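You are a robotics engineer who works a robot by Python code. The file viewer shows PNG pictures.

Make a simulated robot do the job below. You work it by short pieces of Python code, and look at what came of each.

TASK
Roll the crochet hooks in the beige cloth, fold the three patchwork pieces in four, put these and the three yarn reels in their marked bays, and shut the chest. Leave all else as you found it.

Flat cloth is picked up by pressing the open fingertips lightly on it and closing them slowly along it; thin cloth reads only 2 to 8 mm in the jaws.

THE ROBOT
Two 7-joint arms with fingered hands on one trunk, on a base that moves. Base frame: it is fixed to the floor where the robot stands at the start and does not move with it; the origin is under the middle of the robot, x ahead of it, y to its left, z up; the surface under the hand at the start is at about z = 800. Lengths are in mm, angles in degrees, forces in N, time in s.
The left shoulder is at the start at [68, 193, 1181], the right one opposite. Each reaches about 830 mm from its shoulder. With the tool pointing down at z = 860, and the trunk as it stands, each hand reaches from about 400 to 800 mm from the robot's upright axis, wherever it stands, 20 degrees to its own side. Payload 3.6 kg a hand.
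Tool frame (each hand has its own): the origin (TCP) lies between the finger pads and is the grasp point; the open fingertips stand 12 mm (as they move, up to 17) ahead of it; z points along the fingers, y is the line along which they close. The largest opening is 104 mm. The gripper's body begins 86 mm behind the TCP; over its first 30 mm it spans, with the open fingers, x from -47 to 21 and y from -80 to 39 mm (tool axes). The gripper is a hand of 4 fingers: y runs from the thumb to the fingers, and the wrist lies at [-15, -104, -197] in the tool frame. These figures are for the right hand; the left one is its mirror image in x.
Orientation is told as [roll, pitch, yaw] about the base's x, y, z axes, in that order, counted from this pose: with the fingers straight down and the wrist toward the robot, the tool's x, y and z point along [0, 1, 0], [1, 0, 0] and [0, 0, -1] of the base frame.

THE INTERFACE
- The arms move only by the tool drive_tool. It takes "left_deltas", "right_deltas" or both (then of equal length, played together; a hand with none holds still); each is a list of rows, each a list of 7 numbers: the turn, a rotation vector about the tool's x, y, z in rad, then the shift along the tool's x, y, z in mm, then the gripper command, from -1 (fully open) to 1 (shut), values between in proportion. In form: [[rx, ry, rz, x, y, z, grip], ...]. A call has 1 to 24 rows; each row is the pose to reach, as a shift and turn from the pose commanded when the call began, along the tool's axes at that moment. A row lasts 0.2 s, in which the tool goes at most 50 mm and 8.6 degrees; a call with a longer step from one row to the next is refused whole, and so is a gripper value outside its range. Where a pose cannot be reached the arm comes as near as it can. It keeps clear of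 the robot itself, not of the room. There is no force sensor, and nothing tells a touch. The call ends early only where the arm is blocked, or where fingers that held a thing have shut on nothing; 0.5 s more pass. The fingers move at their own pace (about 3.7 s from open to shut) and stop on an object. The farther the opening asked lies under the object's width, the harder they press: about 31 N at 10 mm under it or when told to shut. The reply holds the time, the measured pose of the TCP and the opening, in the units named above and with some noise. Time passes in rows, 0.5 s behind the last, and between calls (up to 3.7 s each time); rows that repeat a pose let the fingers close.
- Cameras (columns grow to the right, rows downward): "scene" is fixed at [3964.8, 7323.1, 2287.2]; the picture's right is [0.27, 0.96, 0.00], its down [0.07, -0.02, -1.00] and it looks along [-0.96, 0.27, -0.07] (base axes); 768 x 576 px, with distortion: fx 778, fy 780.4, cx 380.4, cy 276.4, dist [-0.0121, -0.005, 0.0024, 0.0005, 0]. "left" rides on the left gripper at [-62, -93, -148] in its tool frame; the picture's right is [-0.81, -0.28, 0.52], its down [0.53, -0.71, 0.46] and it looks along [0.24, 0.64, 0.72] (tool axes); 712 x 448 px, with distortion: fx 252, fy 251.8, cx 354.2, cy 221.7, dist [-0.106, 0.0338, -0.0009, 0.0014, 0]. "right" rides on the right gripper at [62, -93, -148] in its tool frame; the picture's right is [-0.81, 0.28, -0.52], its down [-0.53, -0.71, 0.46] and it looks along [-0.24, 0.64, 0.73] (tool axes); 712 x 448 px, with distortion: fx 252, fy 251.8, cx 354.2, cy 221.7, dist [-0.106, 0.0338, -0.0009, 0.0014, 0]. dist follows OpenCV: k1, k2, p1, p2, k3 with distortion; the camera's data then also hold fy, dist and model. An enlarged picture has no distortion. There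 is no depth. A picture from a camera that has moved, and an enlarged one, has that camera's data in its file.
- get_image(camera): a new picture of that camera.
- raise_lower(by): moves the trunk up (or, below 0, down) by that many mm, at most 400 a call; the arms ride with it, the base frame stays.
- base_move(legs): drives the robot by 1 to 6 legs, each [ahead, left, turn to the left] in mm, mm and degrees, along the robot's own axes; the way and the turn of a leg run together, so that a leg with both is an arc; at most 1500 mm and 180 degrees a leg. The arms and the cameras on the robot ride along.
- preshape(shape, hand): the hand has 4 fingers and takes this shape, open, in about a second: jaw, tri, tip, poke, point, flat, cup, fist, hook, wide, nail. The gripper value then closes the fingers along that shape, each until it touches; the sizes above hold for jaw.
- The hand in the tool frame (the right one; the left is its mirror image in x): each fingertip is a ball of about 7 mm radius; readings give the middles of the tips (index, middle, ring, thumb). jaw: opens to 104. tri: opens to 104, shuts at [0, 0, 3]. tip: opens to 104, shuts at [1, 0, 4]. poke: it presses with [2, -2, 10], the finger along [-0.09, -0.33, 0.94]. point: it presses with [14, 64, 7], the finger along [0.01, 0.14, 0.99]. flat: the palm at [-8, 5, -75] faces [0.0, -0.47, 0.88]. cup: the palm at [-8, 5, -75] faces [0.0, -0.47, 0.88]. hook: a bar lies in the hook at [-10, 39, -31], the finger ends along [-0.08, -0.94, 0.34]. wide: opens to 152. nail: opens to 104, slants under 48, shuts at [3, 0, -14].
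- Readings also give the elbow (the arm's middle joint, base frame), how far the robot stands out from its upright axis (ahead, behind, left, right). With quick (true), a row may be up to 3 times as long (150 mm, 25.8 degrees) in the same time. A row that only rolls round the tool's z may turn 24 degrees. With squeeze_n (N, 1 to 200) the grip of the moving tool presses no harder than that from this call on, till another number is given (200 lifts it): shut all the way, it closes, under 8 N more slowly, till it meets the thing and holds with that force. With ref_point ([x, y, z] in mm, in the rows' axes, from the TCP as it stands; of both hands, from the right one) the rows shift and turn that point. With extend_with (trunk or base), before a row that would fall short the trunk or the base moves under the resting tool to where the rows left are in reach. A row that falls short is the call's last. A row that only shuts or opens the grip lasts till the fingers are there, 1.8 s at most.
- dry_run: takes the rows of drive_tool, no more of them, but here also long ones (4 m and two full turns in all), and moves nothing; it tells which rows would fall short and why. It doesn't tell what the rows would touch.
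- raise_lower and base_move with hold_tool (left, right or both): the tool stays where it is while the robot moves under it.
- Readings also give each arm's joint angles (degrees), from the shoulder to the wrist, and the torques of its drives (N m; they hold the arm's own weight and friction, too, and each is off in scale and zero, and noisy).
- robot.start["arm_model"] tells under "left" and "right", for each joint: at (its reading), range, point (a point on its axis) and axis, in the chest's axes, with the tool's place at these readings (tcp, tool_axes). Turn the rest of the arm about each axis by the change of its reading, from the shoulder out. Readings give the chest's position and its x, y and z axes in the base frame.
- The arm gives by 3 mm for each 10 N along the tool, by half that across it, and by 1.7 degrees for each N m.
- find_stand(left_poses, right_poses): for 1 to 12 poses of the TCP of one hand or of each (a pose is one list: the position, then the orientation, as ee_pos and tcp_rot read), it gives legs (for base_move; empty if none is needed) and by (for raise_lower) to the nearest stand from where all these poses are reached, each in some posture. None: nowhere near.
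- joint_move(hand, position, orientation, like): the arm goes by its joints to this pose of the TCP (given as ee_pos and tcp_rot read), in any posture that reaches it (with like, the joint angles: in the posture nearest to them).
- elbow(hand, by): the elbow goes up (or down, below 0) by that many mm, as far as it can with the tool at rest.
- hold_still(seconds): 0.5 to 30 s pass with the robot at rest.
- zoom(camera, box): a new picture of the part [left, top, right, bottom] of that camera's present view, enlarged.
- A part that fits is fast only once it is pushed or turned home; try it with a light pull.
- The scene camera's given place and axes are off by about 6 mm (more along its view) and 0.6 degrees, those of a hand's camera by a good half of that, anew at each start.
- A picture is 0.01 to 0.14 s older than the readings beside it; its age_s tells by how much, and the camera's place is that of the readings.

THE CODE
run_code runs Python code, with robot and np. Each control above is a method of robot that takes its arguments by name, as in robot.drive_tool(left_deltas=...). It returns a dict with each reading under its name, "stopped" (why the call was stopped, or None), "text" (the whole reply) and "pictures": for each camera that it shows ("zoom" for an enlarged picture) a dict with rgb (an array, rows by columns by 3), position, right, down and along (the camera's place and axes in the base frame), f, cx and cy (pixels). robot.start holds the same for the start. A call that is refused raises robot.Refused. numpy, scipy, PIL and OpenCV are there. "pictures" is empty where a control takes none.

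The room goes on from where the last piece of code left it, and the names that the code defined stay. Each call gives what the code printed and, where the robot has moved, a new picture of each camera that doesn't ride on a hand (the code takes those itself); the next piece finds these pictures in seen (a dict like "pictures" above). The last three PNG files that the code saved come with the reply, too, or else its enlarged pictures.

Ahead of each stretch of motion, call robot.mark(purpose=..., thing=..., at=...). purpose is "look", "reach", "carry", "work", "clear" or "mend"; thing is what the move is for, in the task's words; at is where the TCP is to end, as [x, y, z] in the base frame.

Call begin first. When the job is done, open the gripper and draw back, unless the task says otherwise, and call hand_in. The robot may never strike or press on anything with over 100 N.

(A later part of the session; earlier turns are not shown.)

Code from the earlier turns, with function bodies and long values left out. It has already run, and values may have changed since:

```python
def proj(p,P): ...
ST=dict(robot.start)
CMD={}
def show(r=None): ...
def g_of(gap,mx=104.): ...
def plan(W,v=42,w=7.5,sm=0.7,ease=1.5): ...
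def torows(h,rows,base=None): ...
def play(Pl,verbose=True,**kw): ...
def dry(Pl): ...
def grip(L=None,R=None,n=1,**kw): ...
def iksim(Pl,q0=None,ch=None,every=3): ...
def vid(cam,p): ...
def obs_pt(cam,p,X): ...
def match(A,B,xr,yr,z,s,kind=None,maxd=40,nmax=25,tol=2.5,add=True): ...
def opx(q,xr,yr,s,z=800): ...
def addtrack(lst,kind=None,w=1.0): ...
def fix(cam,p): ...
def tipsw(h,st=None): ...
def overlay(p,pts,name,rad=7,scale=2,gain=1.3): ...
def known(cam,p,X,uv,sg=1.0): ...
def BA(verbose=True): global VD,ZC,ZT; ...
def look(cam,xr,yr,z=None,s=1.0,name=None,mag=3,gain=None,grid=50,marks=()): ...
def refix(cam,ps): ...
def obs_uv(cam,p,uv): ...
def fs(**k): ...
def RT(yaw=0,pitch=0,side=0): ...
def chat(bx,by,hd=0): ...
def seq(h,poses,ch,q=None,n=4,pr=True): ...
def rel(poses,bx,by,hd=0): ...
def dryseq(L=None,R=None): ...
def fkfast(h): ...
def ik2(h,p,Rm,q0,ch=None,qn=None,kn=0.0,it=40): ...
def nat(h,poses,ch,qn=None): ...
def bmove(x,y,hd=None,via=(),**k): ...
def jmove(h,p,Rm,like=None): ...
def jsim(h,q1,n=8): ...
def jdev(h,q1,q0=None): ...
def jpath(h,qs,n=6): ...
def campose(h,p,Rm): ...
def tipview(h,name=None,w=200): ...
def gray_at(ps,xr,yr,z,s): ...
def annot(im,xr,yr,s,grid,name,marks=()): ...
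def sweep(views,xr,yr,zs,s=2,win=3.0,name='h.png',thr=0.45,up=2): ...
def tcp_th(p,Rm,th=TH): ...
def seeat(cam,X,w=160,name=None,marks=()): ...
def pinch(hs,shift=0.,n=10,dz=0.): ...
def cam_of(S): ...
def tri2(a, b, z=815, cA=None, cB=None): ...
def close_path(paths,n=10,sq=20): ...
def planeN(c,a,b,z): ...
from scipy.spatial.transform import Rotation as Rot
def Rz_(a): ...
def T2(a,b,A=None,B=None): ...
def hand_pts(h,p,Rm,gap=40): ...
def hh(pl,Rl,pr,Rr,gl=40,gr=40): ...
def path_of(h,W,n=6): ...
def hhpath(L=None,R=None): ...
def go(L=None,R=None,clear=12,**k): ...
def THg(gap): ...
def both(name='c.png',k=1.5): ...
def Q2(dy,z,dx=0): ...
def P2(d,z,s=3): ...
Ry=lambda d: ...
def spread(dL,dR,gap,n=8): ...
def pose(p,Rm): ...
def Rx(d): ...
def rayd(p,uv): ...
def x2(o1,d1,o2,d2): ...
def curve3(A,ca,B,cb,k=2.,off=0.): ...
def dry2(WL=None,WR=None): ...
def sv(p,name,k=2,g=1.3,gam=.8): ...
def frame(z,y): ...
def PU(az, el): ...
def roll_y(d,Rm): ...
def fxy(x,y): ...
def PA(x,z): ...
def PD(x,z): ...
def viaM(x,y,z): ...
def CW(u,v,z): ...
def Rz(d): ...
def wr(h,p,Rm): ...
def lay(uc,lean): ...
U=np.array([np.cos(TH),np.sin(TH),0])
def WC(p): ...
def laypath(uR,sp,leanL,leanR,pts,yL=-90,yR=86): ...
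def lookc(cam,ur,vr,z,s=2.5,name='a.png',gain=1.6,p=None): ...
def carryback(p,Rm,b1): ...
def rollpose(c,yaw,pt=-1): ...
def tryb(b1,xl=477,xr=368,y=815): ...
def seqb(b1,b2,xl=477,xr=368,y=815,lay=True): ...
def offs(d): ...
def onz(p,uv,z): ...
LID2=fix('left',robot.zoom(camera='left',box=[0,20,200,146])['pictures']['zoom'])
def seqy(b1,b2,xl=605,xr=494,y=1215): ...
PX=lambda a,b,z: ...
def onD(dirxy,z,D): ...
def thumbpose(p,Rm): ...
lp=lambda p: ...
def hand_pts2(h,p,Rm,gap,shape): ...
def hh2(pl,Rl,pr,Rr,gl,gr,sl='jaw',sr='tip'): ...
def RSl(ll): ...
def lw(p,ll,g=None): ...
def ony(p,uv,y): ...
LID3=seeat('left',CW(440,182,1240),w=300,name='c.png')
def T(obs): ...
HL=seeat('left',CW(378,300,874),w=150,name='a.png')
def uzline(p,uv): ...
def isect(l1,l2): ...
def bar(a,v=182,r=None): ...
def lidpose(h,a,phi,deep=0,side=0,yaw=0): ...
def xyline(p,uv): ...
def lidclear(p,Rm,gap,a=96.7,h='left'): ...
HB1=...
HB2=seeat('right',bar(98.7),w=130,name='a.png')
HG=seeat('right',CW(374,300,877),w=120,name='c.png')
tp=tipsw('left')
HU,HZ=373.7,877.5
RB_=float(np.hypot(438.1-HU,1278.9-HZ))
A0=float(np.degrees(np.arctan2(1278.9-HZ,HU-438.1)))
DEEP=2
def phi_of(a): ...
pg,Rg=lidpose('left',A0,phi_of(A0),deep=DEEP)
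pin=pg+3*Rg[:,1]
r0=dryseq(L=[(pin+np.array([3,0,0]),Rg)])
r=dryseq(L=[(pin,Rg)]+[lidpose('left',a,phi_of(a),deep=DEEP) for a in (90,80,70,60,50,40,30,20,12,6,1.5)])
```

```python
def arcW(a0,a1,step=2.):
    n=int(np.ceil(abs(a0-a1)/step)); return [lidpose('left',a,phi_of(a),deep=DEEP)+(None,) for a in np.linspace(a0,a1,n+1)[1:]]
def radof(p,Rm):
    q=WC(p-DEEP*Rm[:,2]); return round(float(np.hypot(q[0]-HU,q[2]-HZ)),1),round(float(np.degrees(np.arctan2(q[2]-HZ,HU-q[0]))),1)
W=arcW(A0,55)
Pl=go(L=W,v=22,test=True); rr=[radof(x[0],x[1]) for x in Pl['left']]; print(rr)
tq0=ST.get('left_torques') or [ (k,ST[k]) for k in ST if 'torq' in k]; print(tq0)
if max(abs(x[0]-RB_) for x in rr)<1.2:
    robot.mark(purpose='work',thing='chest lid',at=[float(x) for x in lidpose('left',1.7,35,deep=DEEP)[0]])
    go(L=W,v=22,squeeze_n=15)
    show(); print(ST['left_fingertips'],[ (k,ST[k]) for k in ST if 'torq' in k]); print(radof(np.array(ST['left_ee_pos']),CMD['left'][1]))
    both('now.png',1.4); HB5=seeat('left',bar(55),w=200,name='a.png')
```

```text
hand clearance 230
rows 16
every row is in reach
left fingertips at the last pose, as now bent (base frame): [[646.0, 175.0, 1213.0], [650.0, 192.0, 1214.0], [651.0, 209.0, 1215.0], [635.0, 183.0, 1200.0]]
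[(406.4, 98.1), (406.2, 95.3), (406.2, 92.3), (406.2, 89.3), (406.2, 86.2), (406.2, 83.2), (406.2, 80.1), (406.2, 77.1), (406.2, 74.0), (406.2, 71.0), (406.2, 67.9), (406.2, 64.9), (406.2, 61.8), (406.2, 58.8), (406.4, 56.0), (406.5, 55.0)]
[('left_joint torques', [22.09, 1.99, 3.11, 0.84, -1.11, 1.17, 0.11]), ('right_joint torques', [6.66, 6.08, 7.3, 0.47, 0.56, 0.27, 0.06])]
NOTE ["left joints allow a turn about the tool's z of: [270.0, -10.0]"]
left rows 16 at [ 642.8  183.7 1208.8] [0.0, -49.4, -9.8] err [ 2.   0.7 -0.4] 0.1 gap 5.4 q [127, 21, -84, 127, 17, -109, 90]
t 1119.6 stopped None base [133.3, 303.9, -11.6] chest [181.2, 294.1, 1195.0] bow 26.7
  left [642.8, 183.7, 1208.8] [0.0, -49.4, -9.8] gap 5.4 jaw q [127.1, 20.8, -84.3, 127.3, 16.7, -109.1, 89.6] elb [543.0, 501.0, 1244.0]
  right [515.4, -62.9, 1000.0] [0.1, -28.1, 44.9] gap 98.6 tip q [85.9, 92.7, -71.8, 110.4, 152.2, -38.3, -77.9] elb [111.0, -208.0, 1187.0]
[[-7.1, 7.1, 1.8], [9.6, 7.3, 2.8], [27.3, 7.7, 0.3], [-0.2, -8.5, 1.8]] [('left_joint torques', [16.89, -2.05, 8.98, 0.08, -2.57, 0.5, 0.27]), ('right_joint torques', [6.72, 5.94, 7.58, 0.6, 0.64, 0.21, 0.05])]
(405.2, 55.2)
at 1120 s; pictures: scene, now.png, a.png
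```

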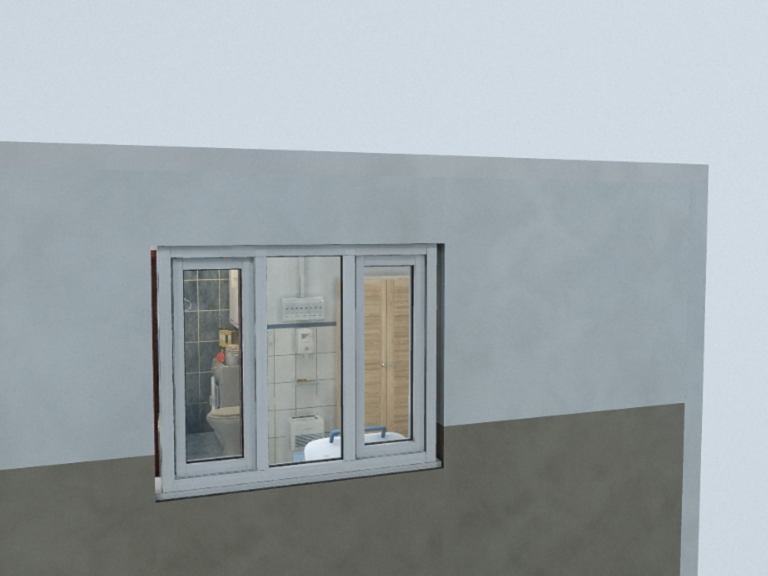

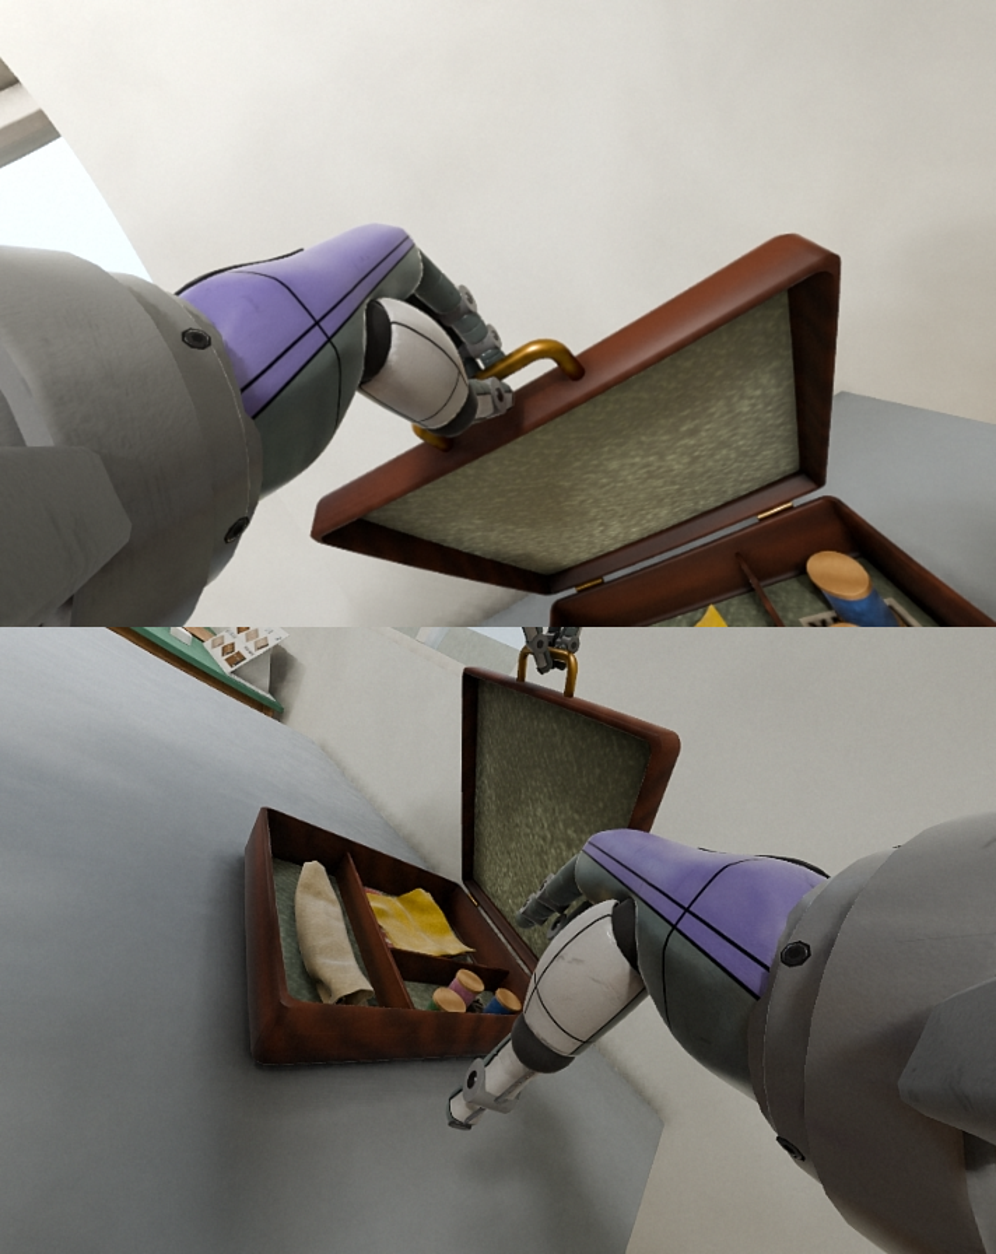

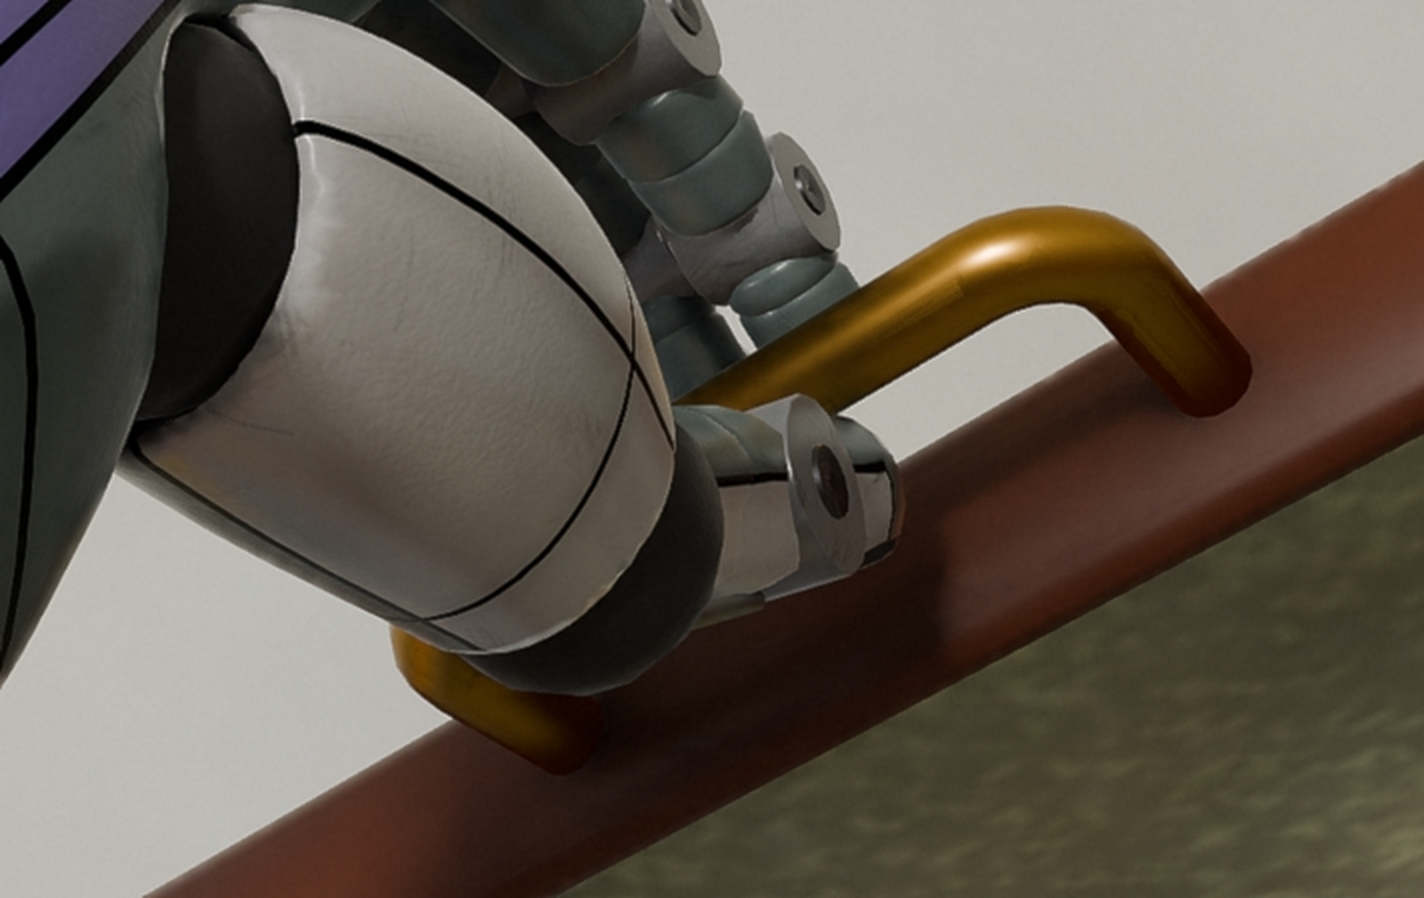

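```python
DEEP=3
W=arcW(55,4)
Pl=go(L=W,v=20,test=True)
rows=[(x[0],x[1]) for x in Pl['left']]
for d in (10,20):
    print('margin',d); r=dryseq(L=[(p-d*Rm[:,2],Rm) for p,Rm in rows[::2]])
```

```text
hand clearance 213
rows 20
every row is in reach
left fingertips at the last pose, as now bent (base frame): [[476.0, 205.0, 908.0], [480.0, 221.0, 908.0], [481.0, 239.0, 911.0], [468.0, 212.0, 896.0]]
margin 10
every row is in reach
margin 20
left hand would fall short: row 5, 6, 7, 8, 9, 10 (row 5: joint 4, 6 at its end (1 is at the shoulder); short by 30.0 mm and 1.0 degrees; another posture of the arm reaches the last pose; with extend_with the robot looks for a place from which the rows are in reach)
at 1120 s; pictures: scene
```

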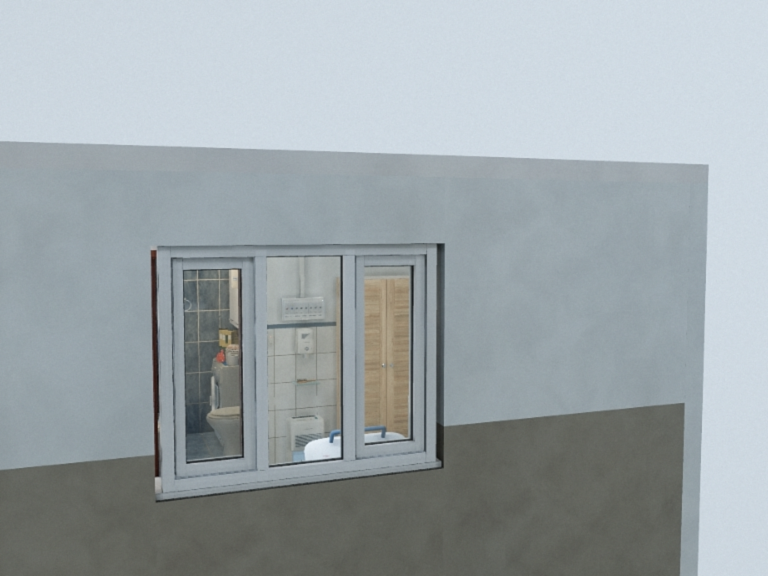

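```python
W=arcW(55,2.6)
robot.mark(purpose='work',thing='chest lid',at=[float(x) for x in lidpose('left',1.4,35,deep=DEEP)[0]])
go(L=W,v=20,ease=3)
show(); print(ST['left_fingertips'],ST['left_joint torques']); print(radof(np.array(ST['left_ee_pos']),CMD['left'][1]))
both('now.png',1.4); HB6=seeat('left',bar(2),w=260,name='a.png'); HB7=seeat('right',CW(0,100,880),w=260,name='b.png')
```

```text
NOTE ["left joints allow a turn about the tool's z of: [80.0, -70.0]"]
left rows 22 at [472.4 212.7 898.6] [-0.4, -55.0, -9.4] err [1.  0.1 4.4] 0.3 gap 1.1 q [38, 20, -88, 123, -80, -92, 77]
t 1125.1 stopped None base [133.3, 303.8, -11.6] chest [180.0, 293.9, 1195.1] bow 26.7
  left [472.4, 212.7, 898.6] [-0.4, -55.0, -9.4] gap 1.1 jaw q [38.0, 20.5, -87.9, 123.2, -80.2, -92.1, 77.3] elb [312.0, 547.0, 890.0]
  right [514.3, -63.2, 1000.3] [0.1, -28.2, 44.9] gap 98.6 tip q [86.0, 92.7, -71.9, 110.4, 152.2, -38.3, -77.9] elb [111.0, -208.0, 1187.0]
[[-7.8, 3.6, 3.3], [10.5, 3.1, 1.2], [28.5, 3.9, -0.3], [-1.1, -3.9, 1.2]] [2.31, -2.11, 0.89, 6.41, -1.28, 0.22, -0.01]
(405.8, 3.2)
at 1125 s; pictures: scene, now.png, a.png, b.png
```

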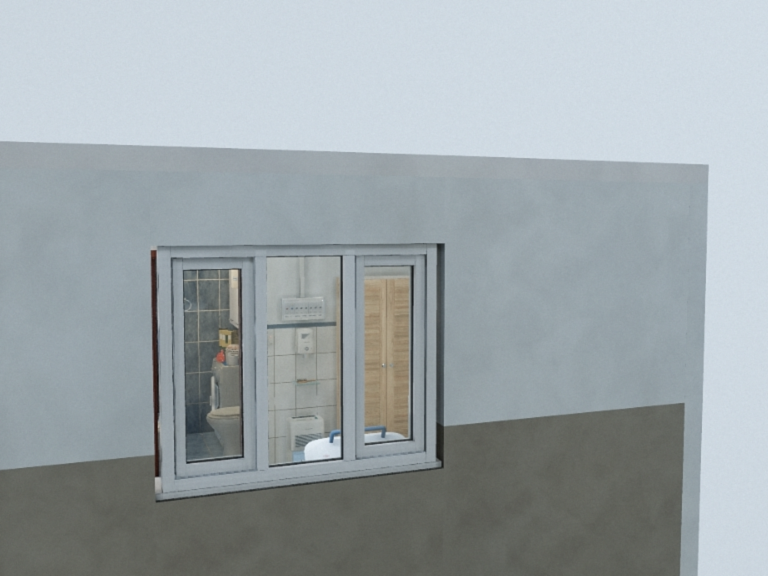

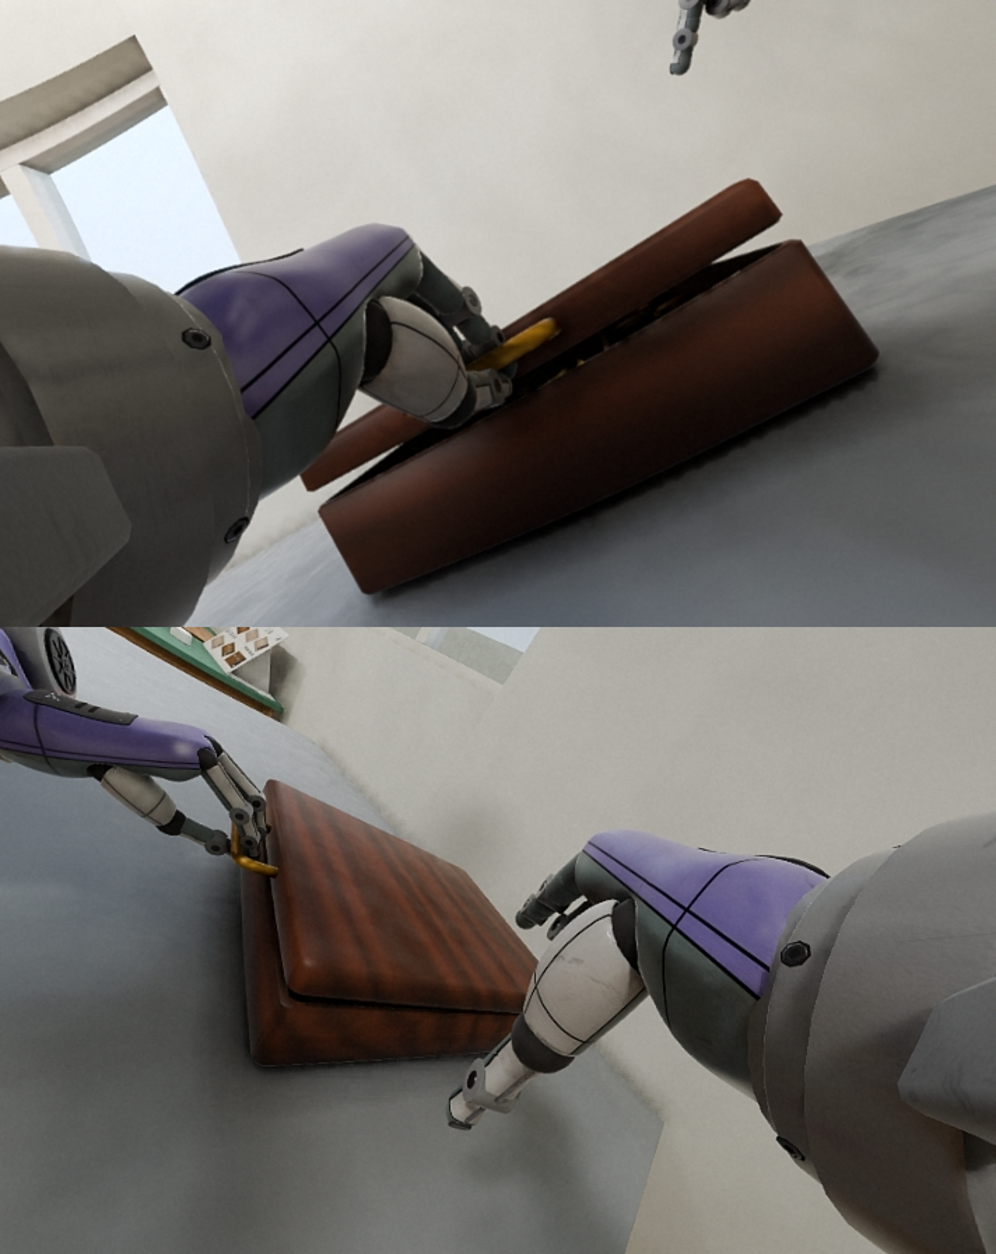

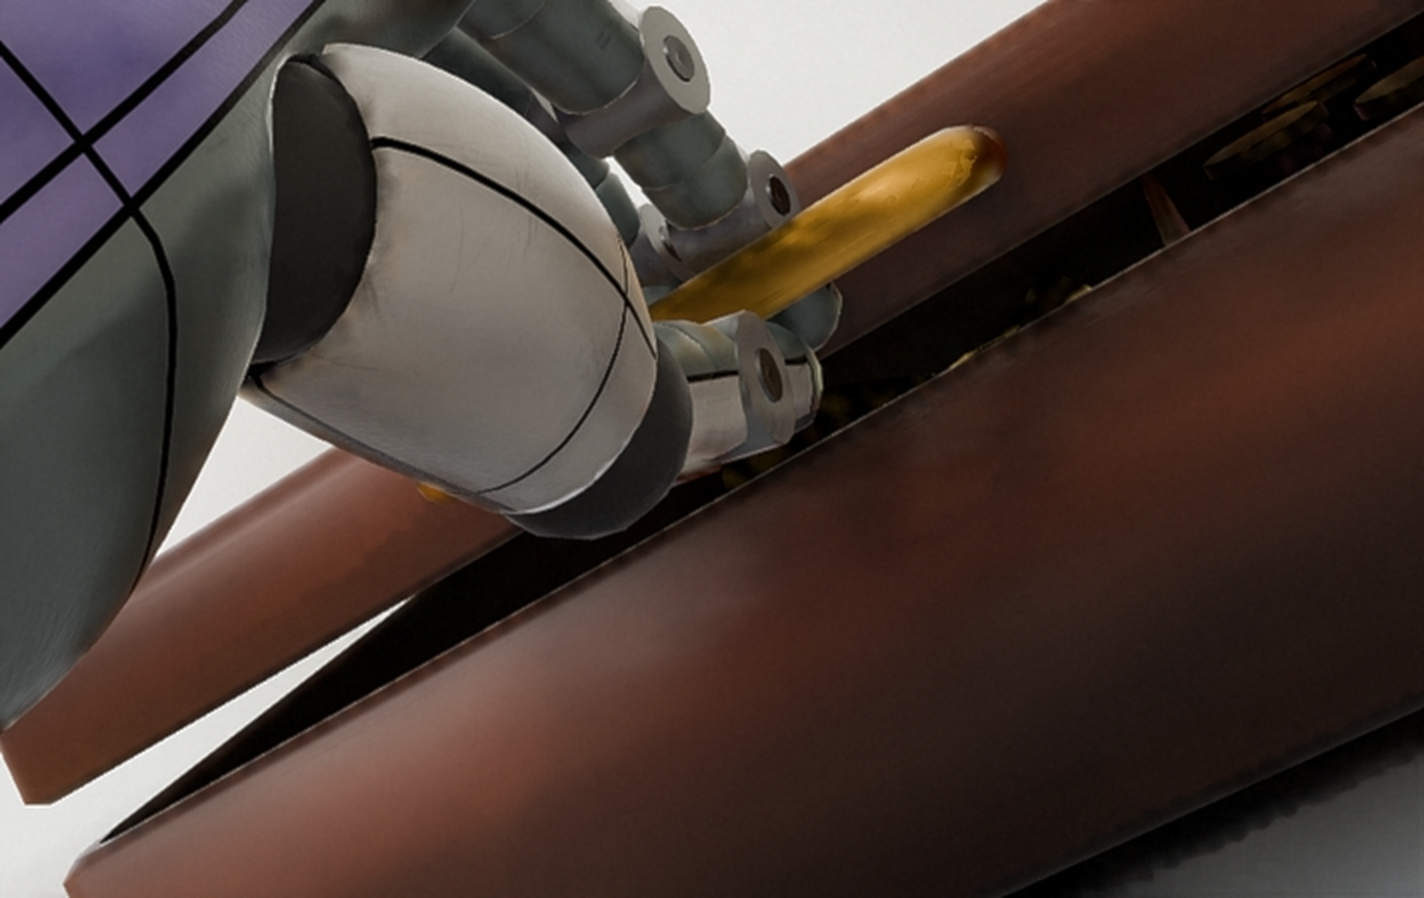

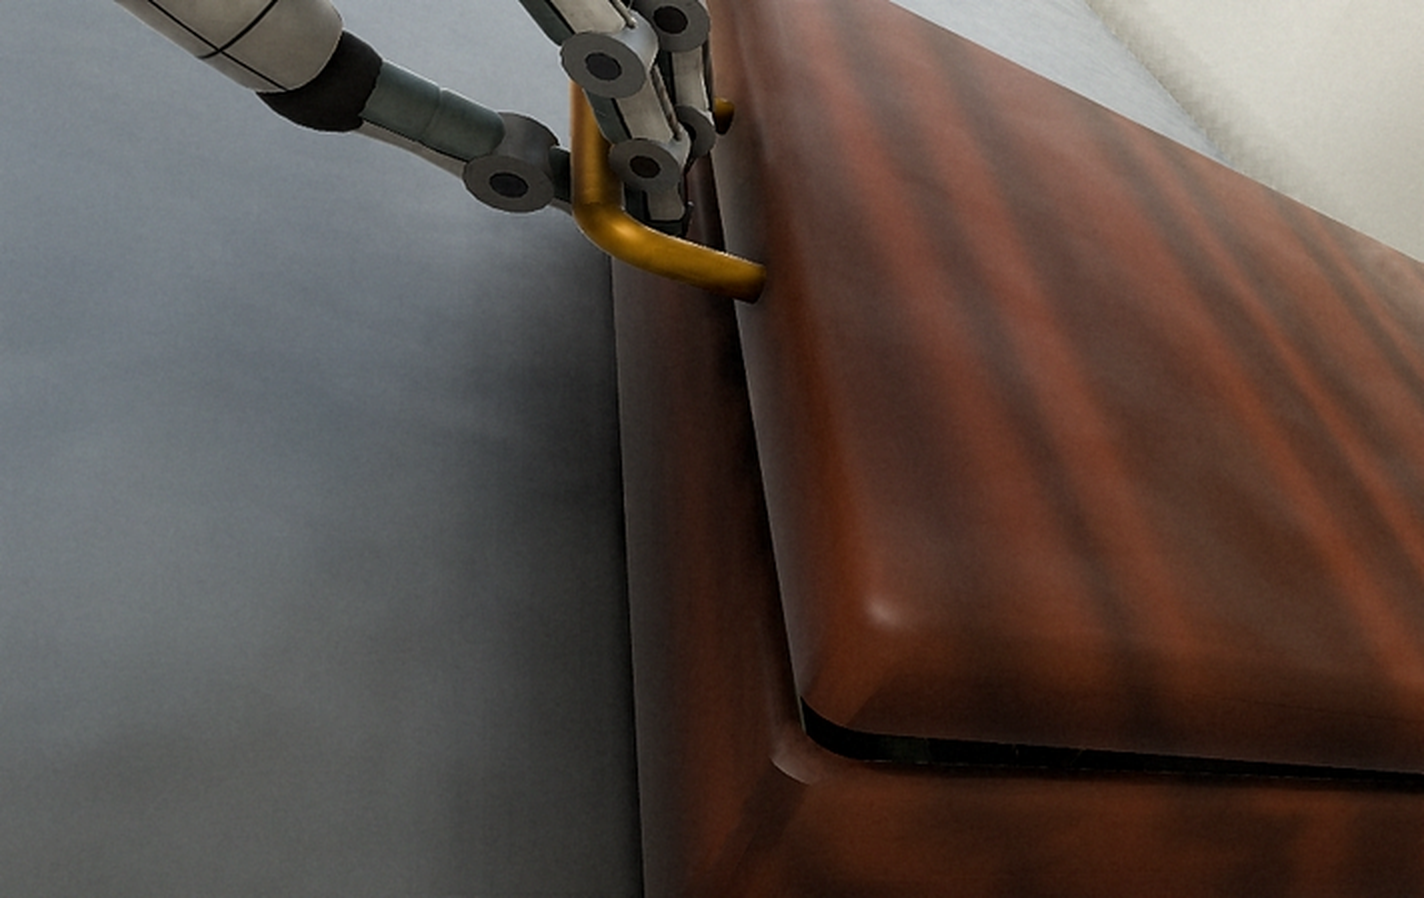

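```python
def fk_axes(h,q,chest_p,chest_R):
    m=robot.start['arm_model'][h]; pts=np.array(m['point'],float); ax=np.array(m['axis'],float); tcp=np.array(m['tcp'],float)
    dq=np.radians(np.array(q)-np.array(m['at']))
    pts=pts.copy(); ax=ax.copy()
    for i in range(7):
        Q=Rot.from_rotvec(ax[i]*dq[i]).as_matrix()
        for j in range(i+1,7): pts[j]=pts[i]+Q@(pts[j]-pts[i]); ax[j]=Q@ax[j]
        tcp=pts[i]+Q@(tcp-pts[i])
    return chest_p+pts@chest_R.T, ax@chest_R.T, chest_p+chest_R@tcp
print([k for k in ST])
print({k:ST[k] for k in ST if 'chest' in k})
```

```text
['stopped', 'text', 'clock', 'left_ee_pos', 'left_tcp_rot', 'left_finger_gap', 'left_shape', 'left_fingertips', 'left_joint angles', 'left_joint torques', 'left_elbow', 'right_ee_pos', 'right_tcp_rot', 'right_finger_gap', 'right_shape', 'right_fingertips', 'right_joint angles', 'right_joint torques', 'right_elbow', "left joints allow a turn about the tool's z of", 'trunk travel left (down, up)', 'robot x, y, heading', 'stands out', 'chest position', 'chest axes', 'pictures']
{'chest position': [180.0, 293.9, 1195.1], 'chest axes': [[0.8754, -0.1796, -0.4487], [0.201, 0.9796, 0.0001], [0.4395, -0.0903, 0.8937]]}
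at 1125 s; pictures: none, as the robot has not moved
```

```python
cR=np.array(ST['chest axes']).T; cp=np.array(ST['chest position'])
cases={'open':([130.0,-5.3,-78.4,28.7,30.0,-44.4,54.9],[22.09,1.99,3.11,0.84,-1.11,1.17,0.11]),
       '55':([127.1,20.8,-84.3,127.3,16.7,-109.1,89.6],[16.89,-2.05,8.98,0.08,-2.57,0.5,0.27]),
       'now':(ST['left_joint angles'],ST['left_joint torques'])}
for k,(q,tq) in cases.items():
    P_,A_x,tcp=fk_axes('left',q,cp,cR)
    Jz=np.array([np.cross(A_x[i],(tcp-P_[i])/1000) for i in range(7)])
    com=P_[5]+.45*(tcp-P_[5]); Jc=np.array([np.cross(A_x[i],(com-P_[i])/1000)[2] for i in range(7)])
    print(k,'tcp',tcp.round(0),'elbow',P_[3].round(0),'wrist',P_[5].round(0)); print('  tq',tq,'\n  Jz',Jz[:,2].round(3),'\n  Jx',Jz[:,0].round(3),'\n  Jcom',Jc.round(3))
robot.hold_still
r=robot.get_image(camera='left'); print(r['text'][:600])
```

```text
open tcp [ 934.  131. 1274.] elbow [ 517.  363. 1263.] wrist [ 728.  182. 1344.]
  tq [22.09, 1.99, 3.11, 0.84, -1.11, 1.17, 0.11] 
  Jz [ 0.754  0.046  0.125  0.061 -0.11   0.124  0.015] 
  Jx [-0.087  0.343 -0.055 -0.225 -0.063 -0.004 -0.004] 
  Jcom [ 0.637  0.045  0.131  0.039 -0.049  0.056  0.007]
55 tcp [ 642.  184. 1209.] elbow [ 543.  501. 1244.] wrist [ 430.  236. 1258.]
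  tq [16.89, -2.05, 8.98, 0.08, -2.57, 0.5, 0.27] 
  Jz [ 0.457  0.038  0.353 -0.048 -0.211  0.002  0.015] 
  Jx [-0.022  0.291 -0.054 -0.304 -0.044 -0.052 -0.005] 
  Jcom [ 0.337  0.037  0.306 -0.058 -0.095  0.001  0.007]
now tcp [472. 213. 899.] elbow [312. 547. 890.] wrist [257. 265. 926.]
  tq [2.31, -2.11, 0.89, 6.41, -1.28, 0.22, -0.01] 
  Jz [ 0.285 -0.209  0.139  0.296 -0.216  0.049  0.015] 
  Jx [ 0.282  0.109  0.332 -0.069 -0.038 -0.045 -0.007] 
  Jcom [ 0.163 -0.205  0.095  0.288 -0.097  0.022  0.007]
taken
at 1125 s; pictures: none, as the robot has not moved
```

```python
p=robot.get_image(camera='left')['pictures']['left']
print('cam now',p['position'],'expected from cmd',(CMD['left'][0]+CMD['left'][1]@np.array([-62,-93,-148.])).round(1),'cmd',CMD['left'][0].round(1))
rowsA=[];b=[]
def regress(h,q):
    P_,A_x,tcp=fk_axes(h,q,cp,cR)
    pts_=[((P_[1]+P_[3])/2,3),(P_[3],3),((P_[3]+P_[5])/2,4),(P_[5]+.45*(tcp-P_[5]),7)]
    M=np.array([[np.cross(A_x[i],(c-P_[i])/1000)[2] if i<n else 0 for c,n in pts_] for i in range(7)])
    J=np.array([np.cross(A_x[i],(tcp-P_[i])/1000) for i in range(7)])
    return M,J
from scipy.optimize import nnls
M1,_=regress('left',cases['open'][0]); M3,_=regress('right',ST['right_joint angles'])
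w,res=nnls(np.vstack([M1,M3]),np.r_[cases['open'][1],ST['right_joint torques']]); print(w,res)
for k in cases:
    M,J=regress('left',cases[k][0]); e=np.array(cases[k][1])-M@w
    F,*_=np.linalg.lstsq(J,-e,rcond=None); print(k,'resid',e.round(2),'F on hand',F.round(1),'left over',(e+J@F).round(2))
z=seeat('right',np.array([300,450,860.]),w=260,name='b.png')
```

```text
cam now [290.8 181.6 907.8] expected from cmd [288.8 181.5 902.9] cmd [471.4 212.6 894.2]
[ 0.         30.74241607  0.         19.39091689] 1.6183022342309594
open resid [ 0.57  0.71 -0.28  0.08 -0.15  0.09 -0.02] F on hand [-0.6 -0.4 -0.8] left over [ 0.01  0.18 -0.32  0.34  0.02  0.06 -0.01]
55 resid [ 1.25 -2.3   2.17  1.2  -0.73  0.48  0.14] F on hand [ 4.1  2.8 -3.6] left over [-0.47 -0.13  0.55 -0.12 -0.11 -0.33 -0.03]
now resid [-2.71 -0.61 -1.15  0.83  0.61 -0.21 -0.14] F on hand [ 7.1 -2.2 -0.3] left over [-0.68 -0.48  0.84  0.31  0.5  -0.08 -0.12]
at 1125 s; pictures: b.png
```

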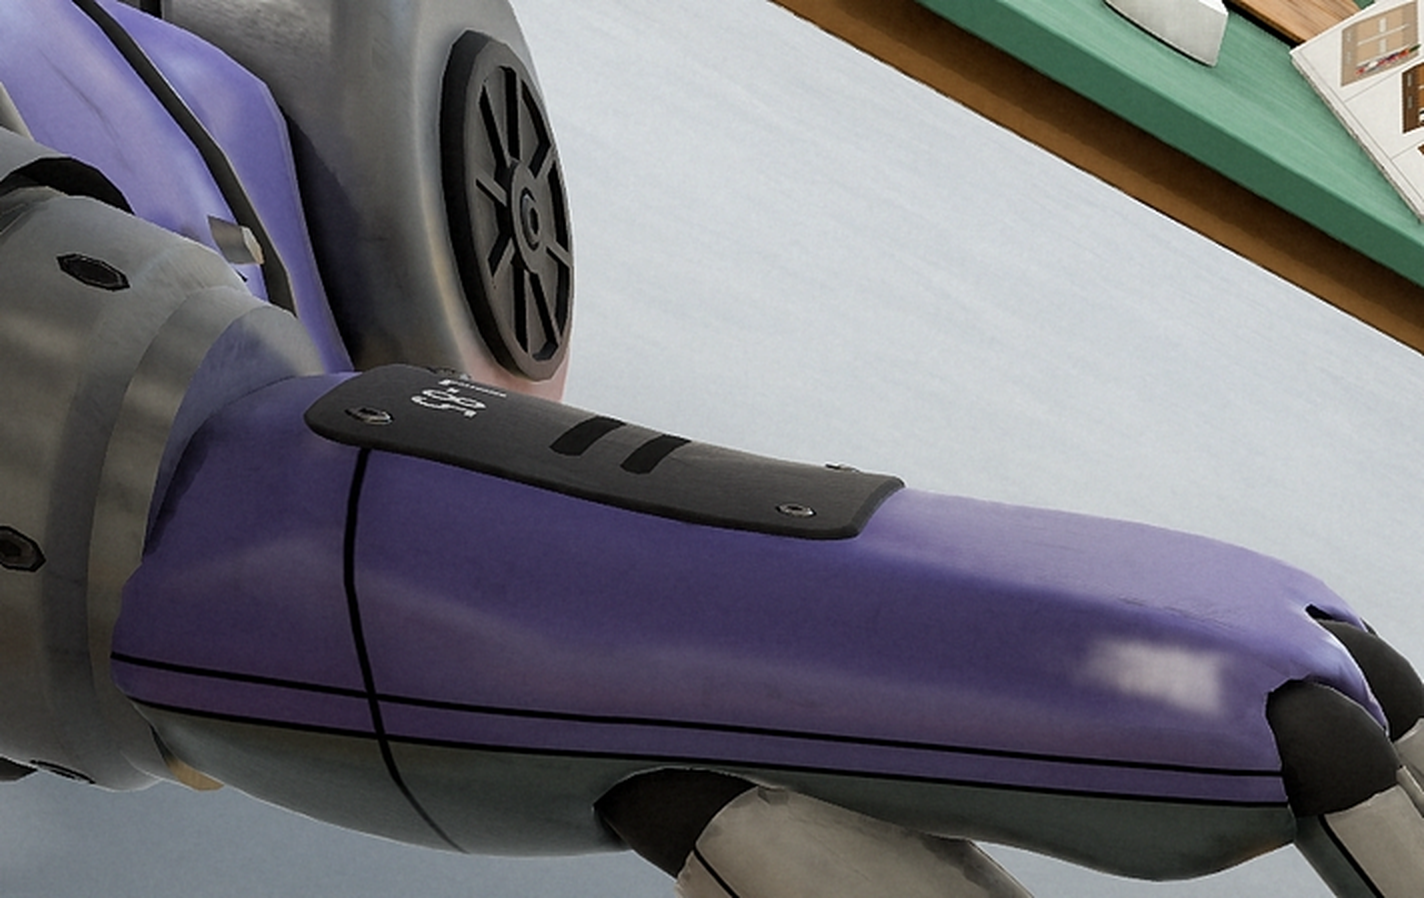

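```python
E=np.array(ST['left_elbow'],float)
for u in ((573,215),(560,395),(500,0),(525,215),(465,32),(535,378)):
    o,d=rayd(z,np.array(u)/2); t=(E-o)@d; q=o+t*d; print(u,round(t),(q-E).round(0),round(np.linalg.norm(q-E)))
print('proj table under elbow',proj(z,np.r_[E[:2],800])*2, proj(z,E)*2)
print('bar corner',T([(HB6,(950,165)),(HB7,(612,232))]))
def onu(p,uv,u0):
    o,d=rayd(p,np.array(uv)/2); a=WC(o); b=WC(o+100*d)-a; return (a+b*(u0-a[0])/b[0]).round(1)
print('lid top',onu(HB6,(900,85),4),'lid bottom',onu(HB6,(1000,258),2),'rim',onu(HB6,(1050,308),4),onu(HB6,(400,675),4),'lid bottom L',onu(HB6,(300,660),2))
Z=seeat('right',CMD['left'][0],w=110,name='a.png')
Z2=seeat('left',CW(250,70,865),w=110,name='b.png'); overlay(Z2,(),'b.png',gain=3.5)
print([WC(t).round(1) for t in tipsw('left')])
```

```text
(573, 215) 703 [51.  3. 11.] 53
(560, 395) 703 [ 53.  -7. -21.] 57
(500, 0) 703 [40.  9. 41.] 58
(525, 215) 704 [46.  2.  7.] 46
(465, 32) 704 [36.  8. 33.] 50
(535, 378) 703 [ 50.  -6. -20.] 54
proj table under elbow [ 70.25431747 547.17641619] [101.401612   66.2065413]
bar corner (array([-33.7, 134.8, 907.1]), [0.4, 0.4])
lid top [  4.  140.5 921.6] lid bottom [  2.  141.2 890. ] rim [  4.  139.  879.2] [  4.  276.6 878.7] lid bottom L [  2.  292.6 890.3]
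[array([-24.2, 166.5, 899.7]), array([-26.3, 184.8, 900.4]), array([-27.1, 202.8, 901.9]), array([-30.3, 173.2, 894.7])]
at 1125 s; pictures: a.png, b.png
```

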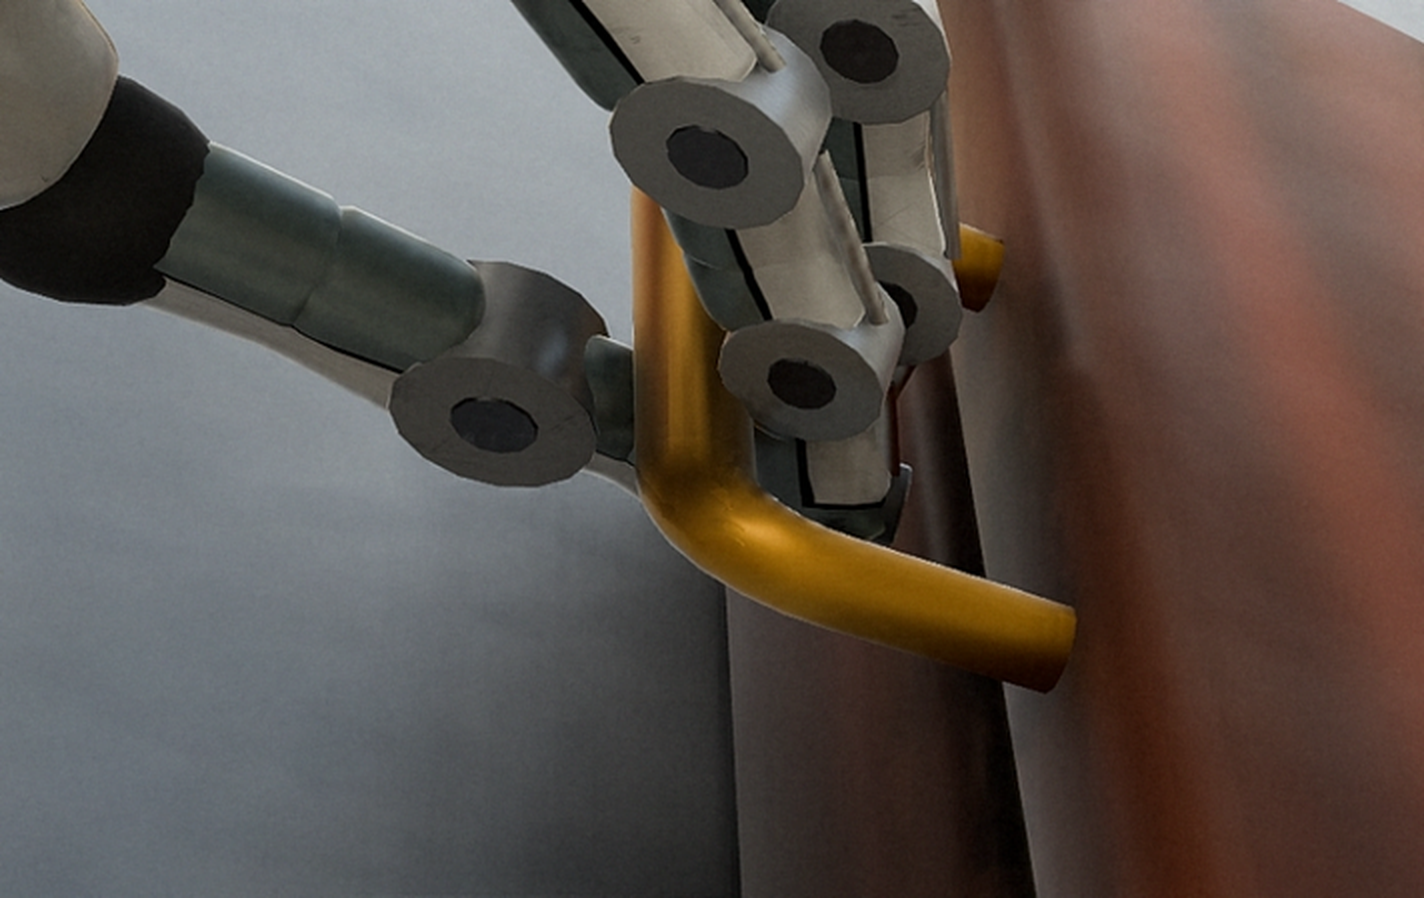

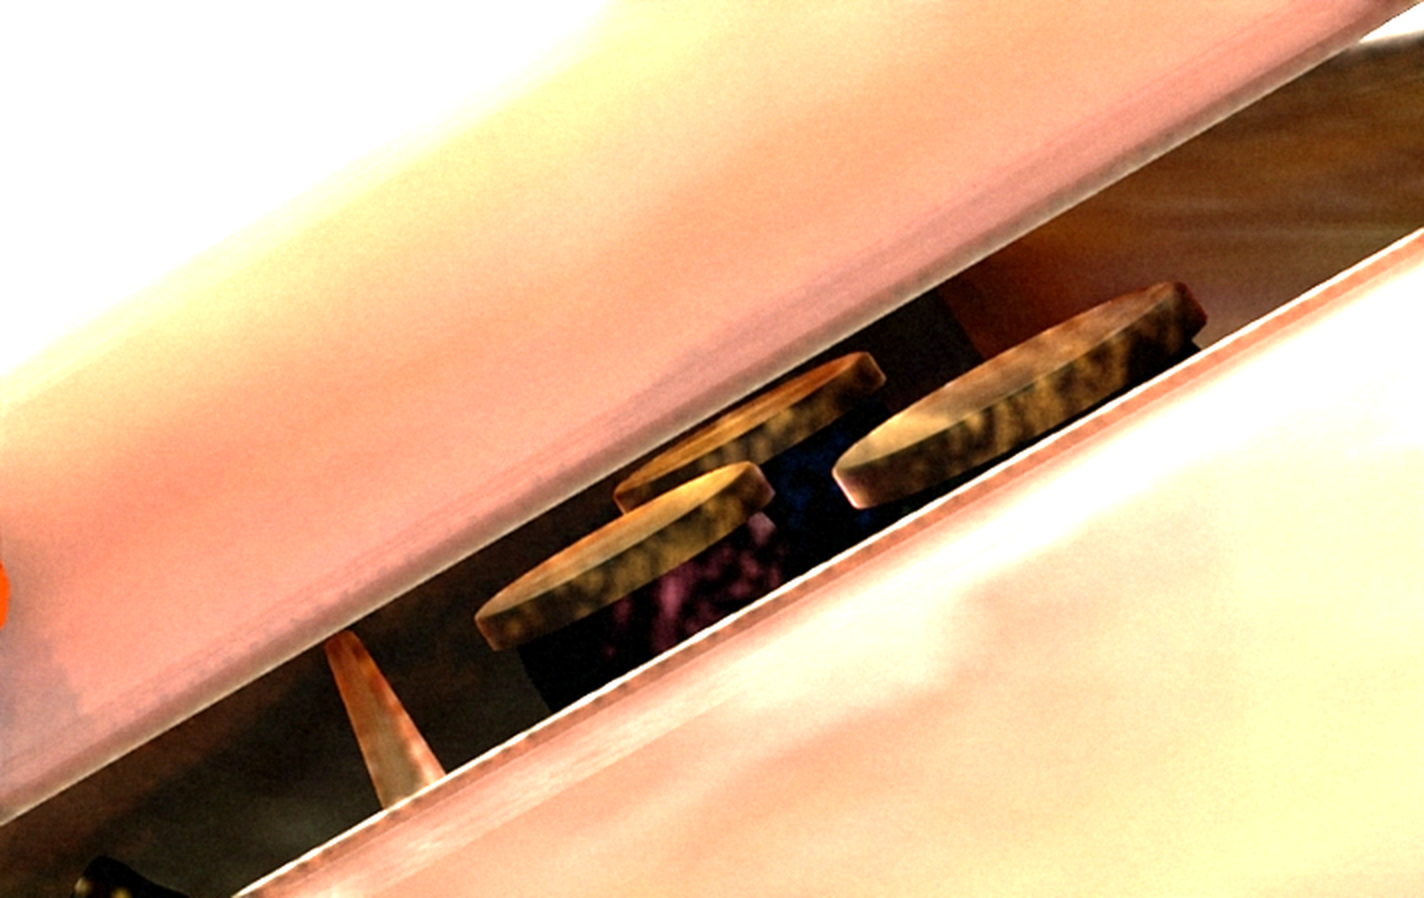

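```python
p0,Rc=CMD['left']
p1=p0+np.array([0,0,-12.])+0.5*U
r=dryseq(L=[(p1,Rc)])
if 'every row is in reach' in r['text']:
    robot.mark(purpose='work',thing='chest lid',at=[float(x) for x in p1])
    go(L=[(p1,Rc,None)],v=4)
    show(); print(ST['left_fingertips'],ST['left_joint torques'])
    M,J=regress('left',ST['left_joint angles']); e=np.array(ST['left_joint torques'])-M@w; print(e.round(2),np.linalg.lstsq(J,-e,rcond=None)[0].round(1))
    both('now.png',1.4); HB6=seeat('left',bar(2),w=260,name='a.png'); HB7=seeat('right',CW(0,100,880),w=260,name='b.png')
```

```text
every row is in reach
NOTE ["left joints allow a turn about the tool's z of: [260.0, -80.0]"]
left rows 5 at [473.8 213.6 887.1] [-0.8, -55.1, -8.9] err [1.9 1.1 4.9] 0.6 gap 0.8 q [38, 21, -88, 121, -80, -92, 80]
t 1126.4 stopped None base [133.3, 303.8, -11.6] chest [180.1, 294.3, 1195.1] bow 26.7
  left [473.8, 213.6, 887.1] [-0.8, -55.1, -8.9] gap 0.8 jaw q [37.6, 20.7, -87.7, 121.1, -80.5, -91.7, 79.8] elb [310.0, 549.0, 890.0]
  right [514.5, -62.9, 1000.3] [0.1, -28.2, 44.9] gap 98.6 tip q [85.9, 92.7, -71.9, 110.4, 152.2, -38.3, -77.9] elb [111.0, -208.0, 1187.0]
[[-12.5, 2.3, 1.4], [10.5, 3.1, 1.2], [27.7, 2.1, -1.4], [-1.1, -3.9, 1.2]] [1.11, -2.92, -1.26, 5.73, -0.74, 0.99, 0.04]
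[-3.87 -1.46 -3.29  0.12  1.16  0.64 -0.09] [9.6 1.7 2.4]
at 1126 s; pictures: scene, now.png, a.png, b.png
```

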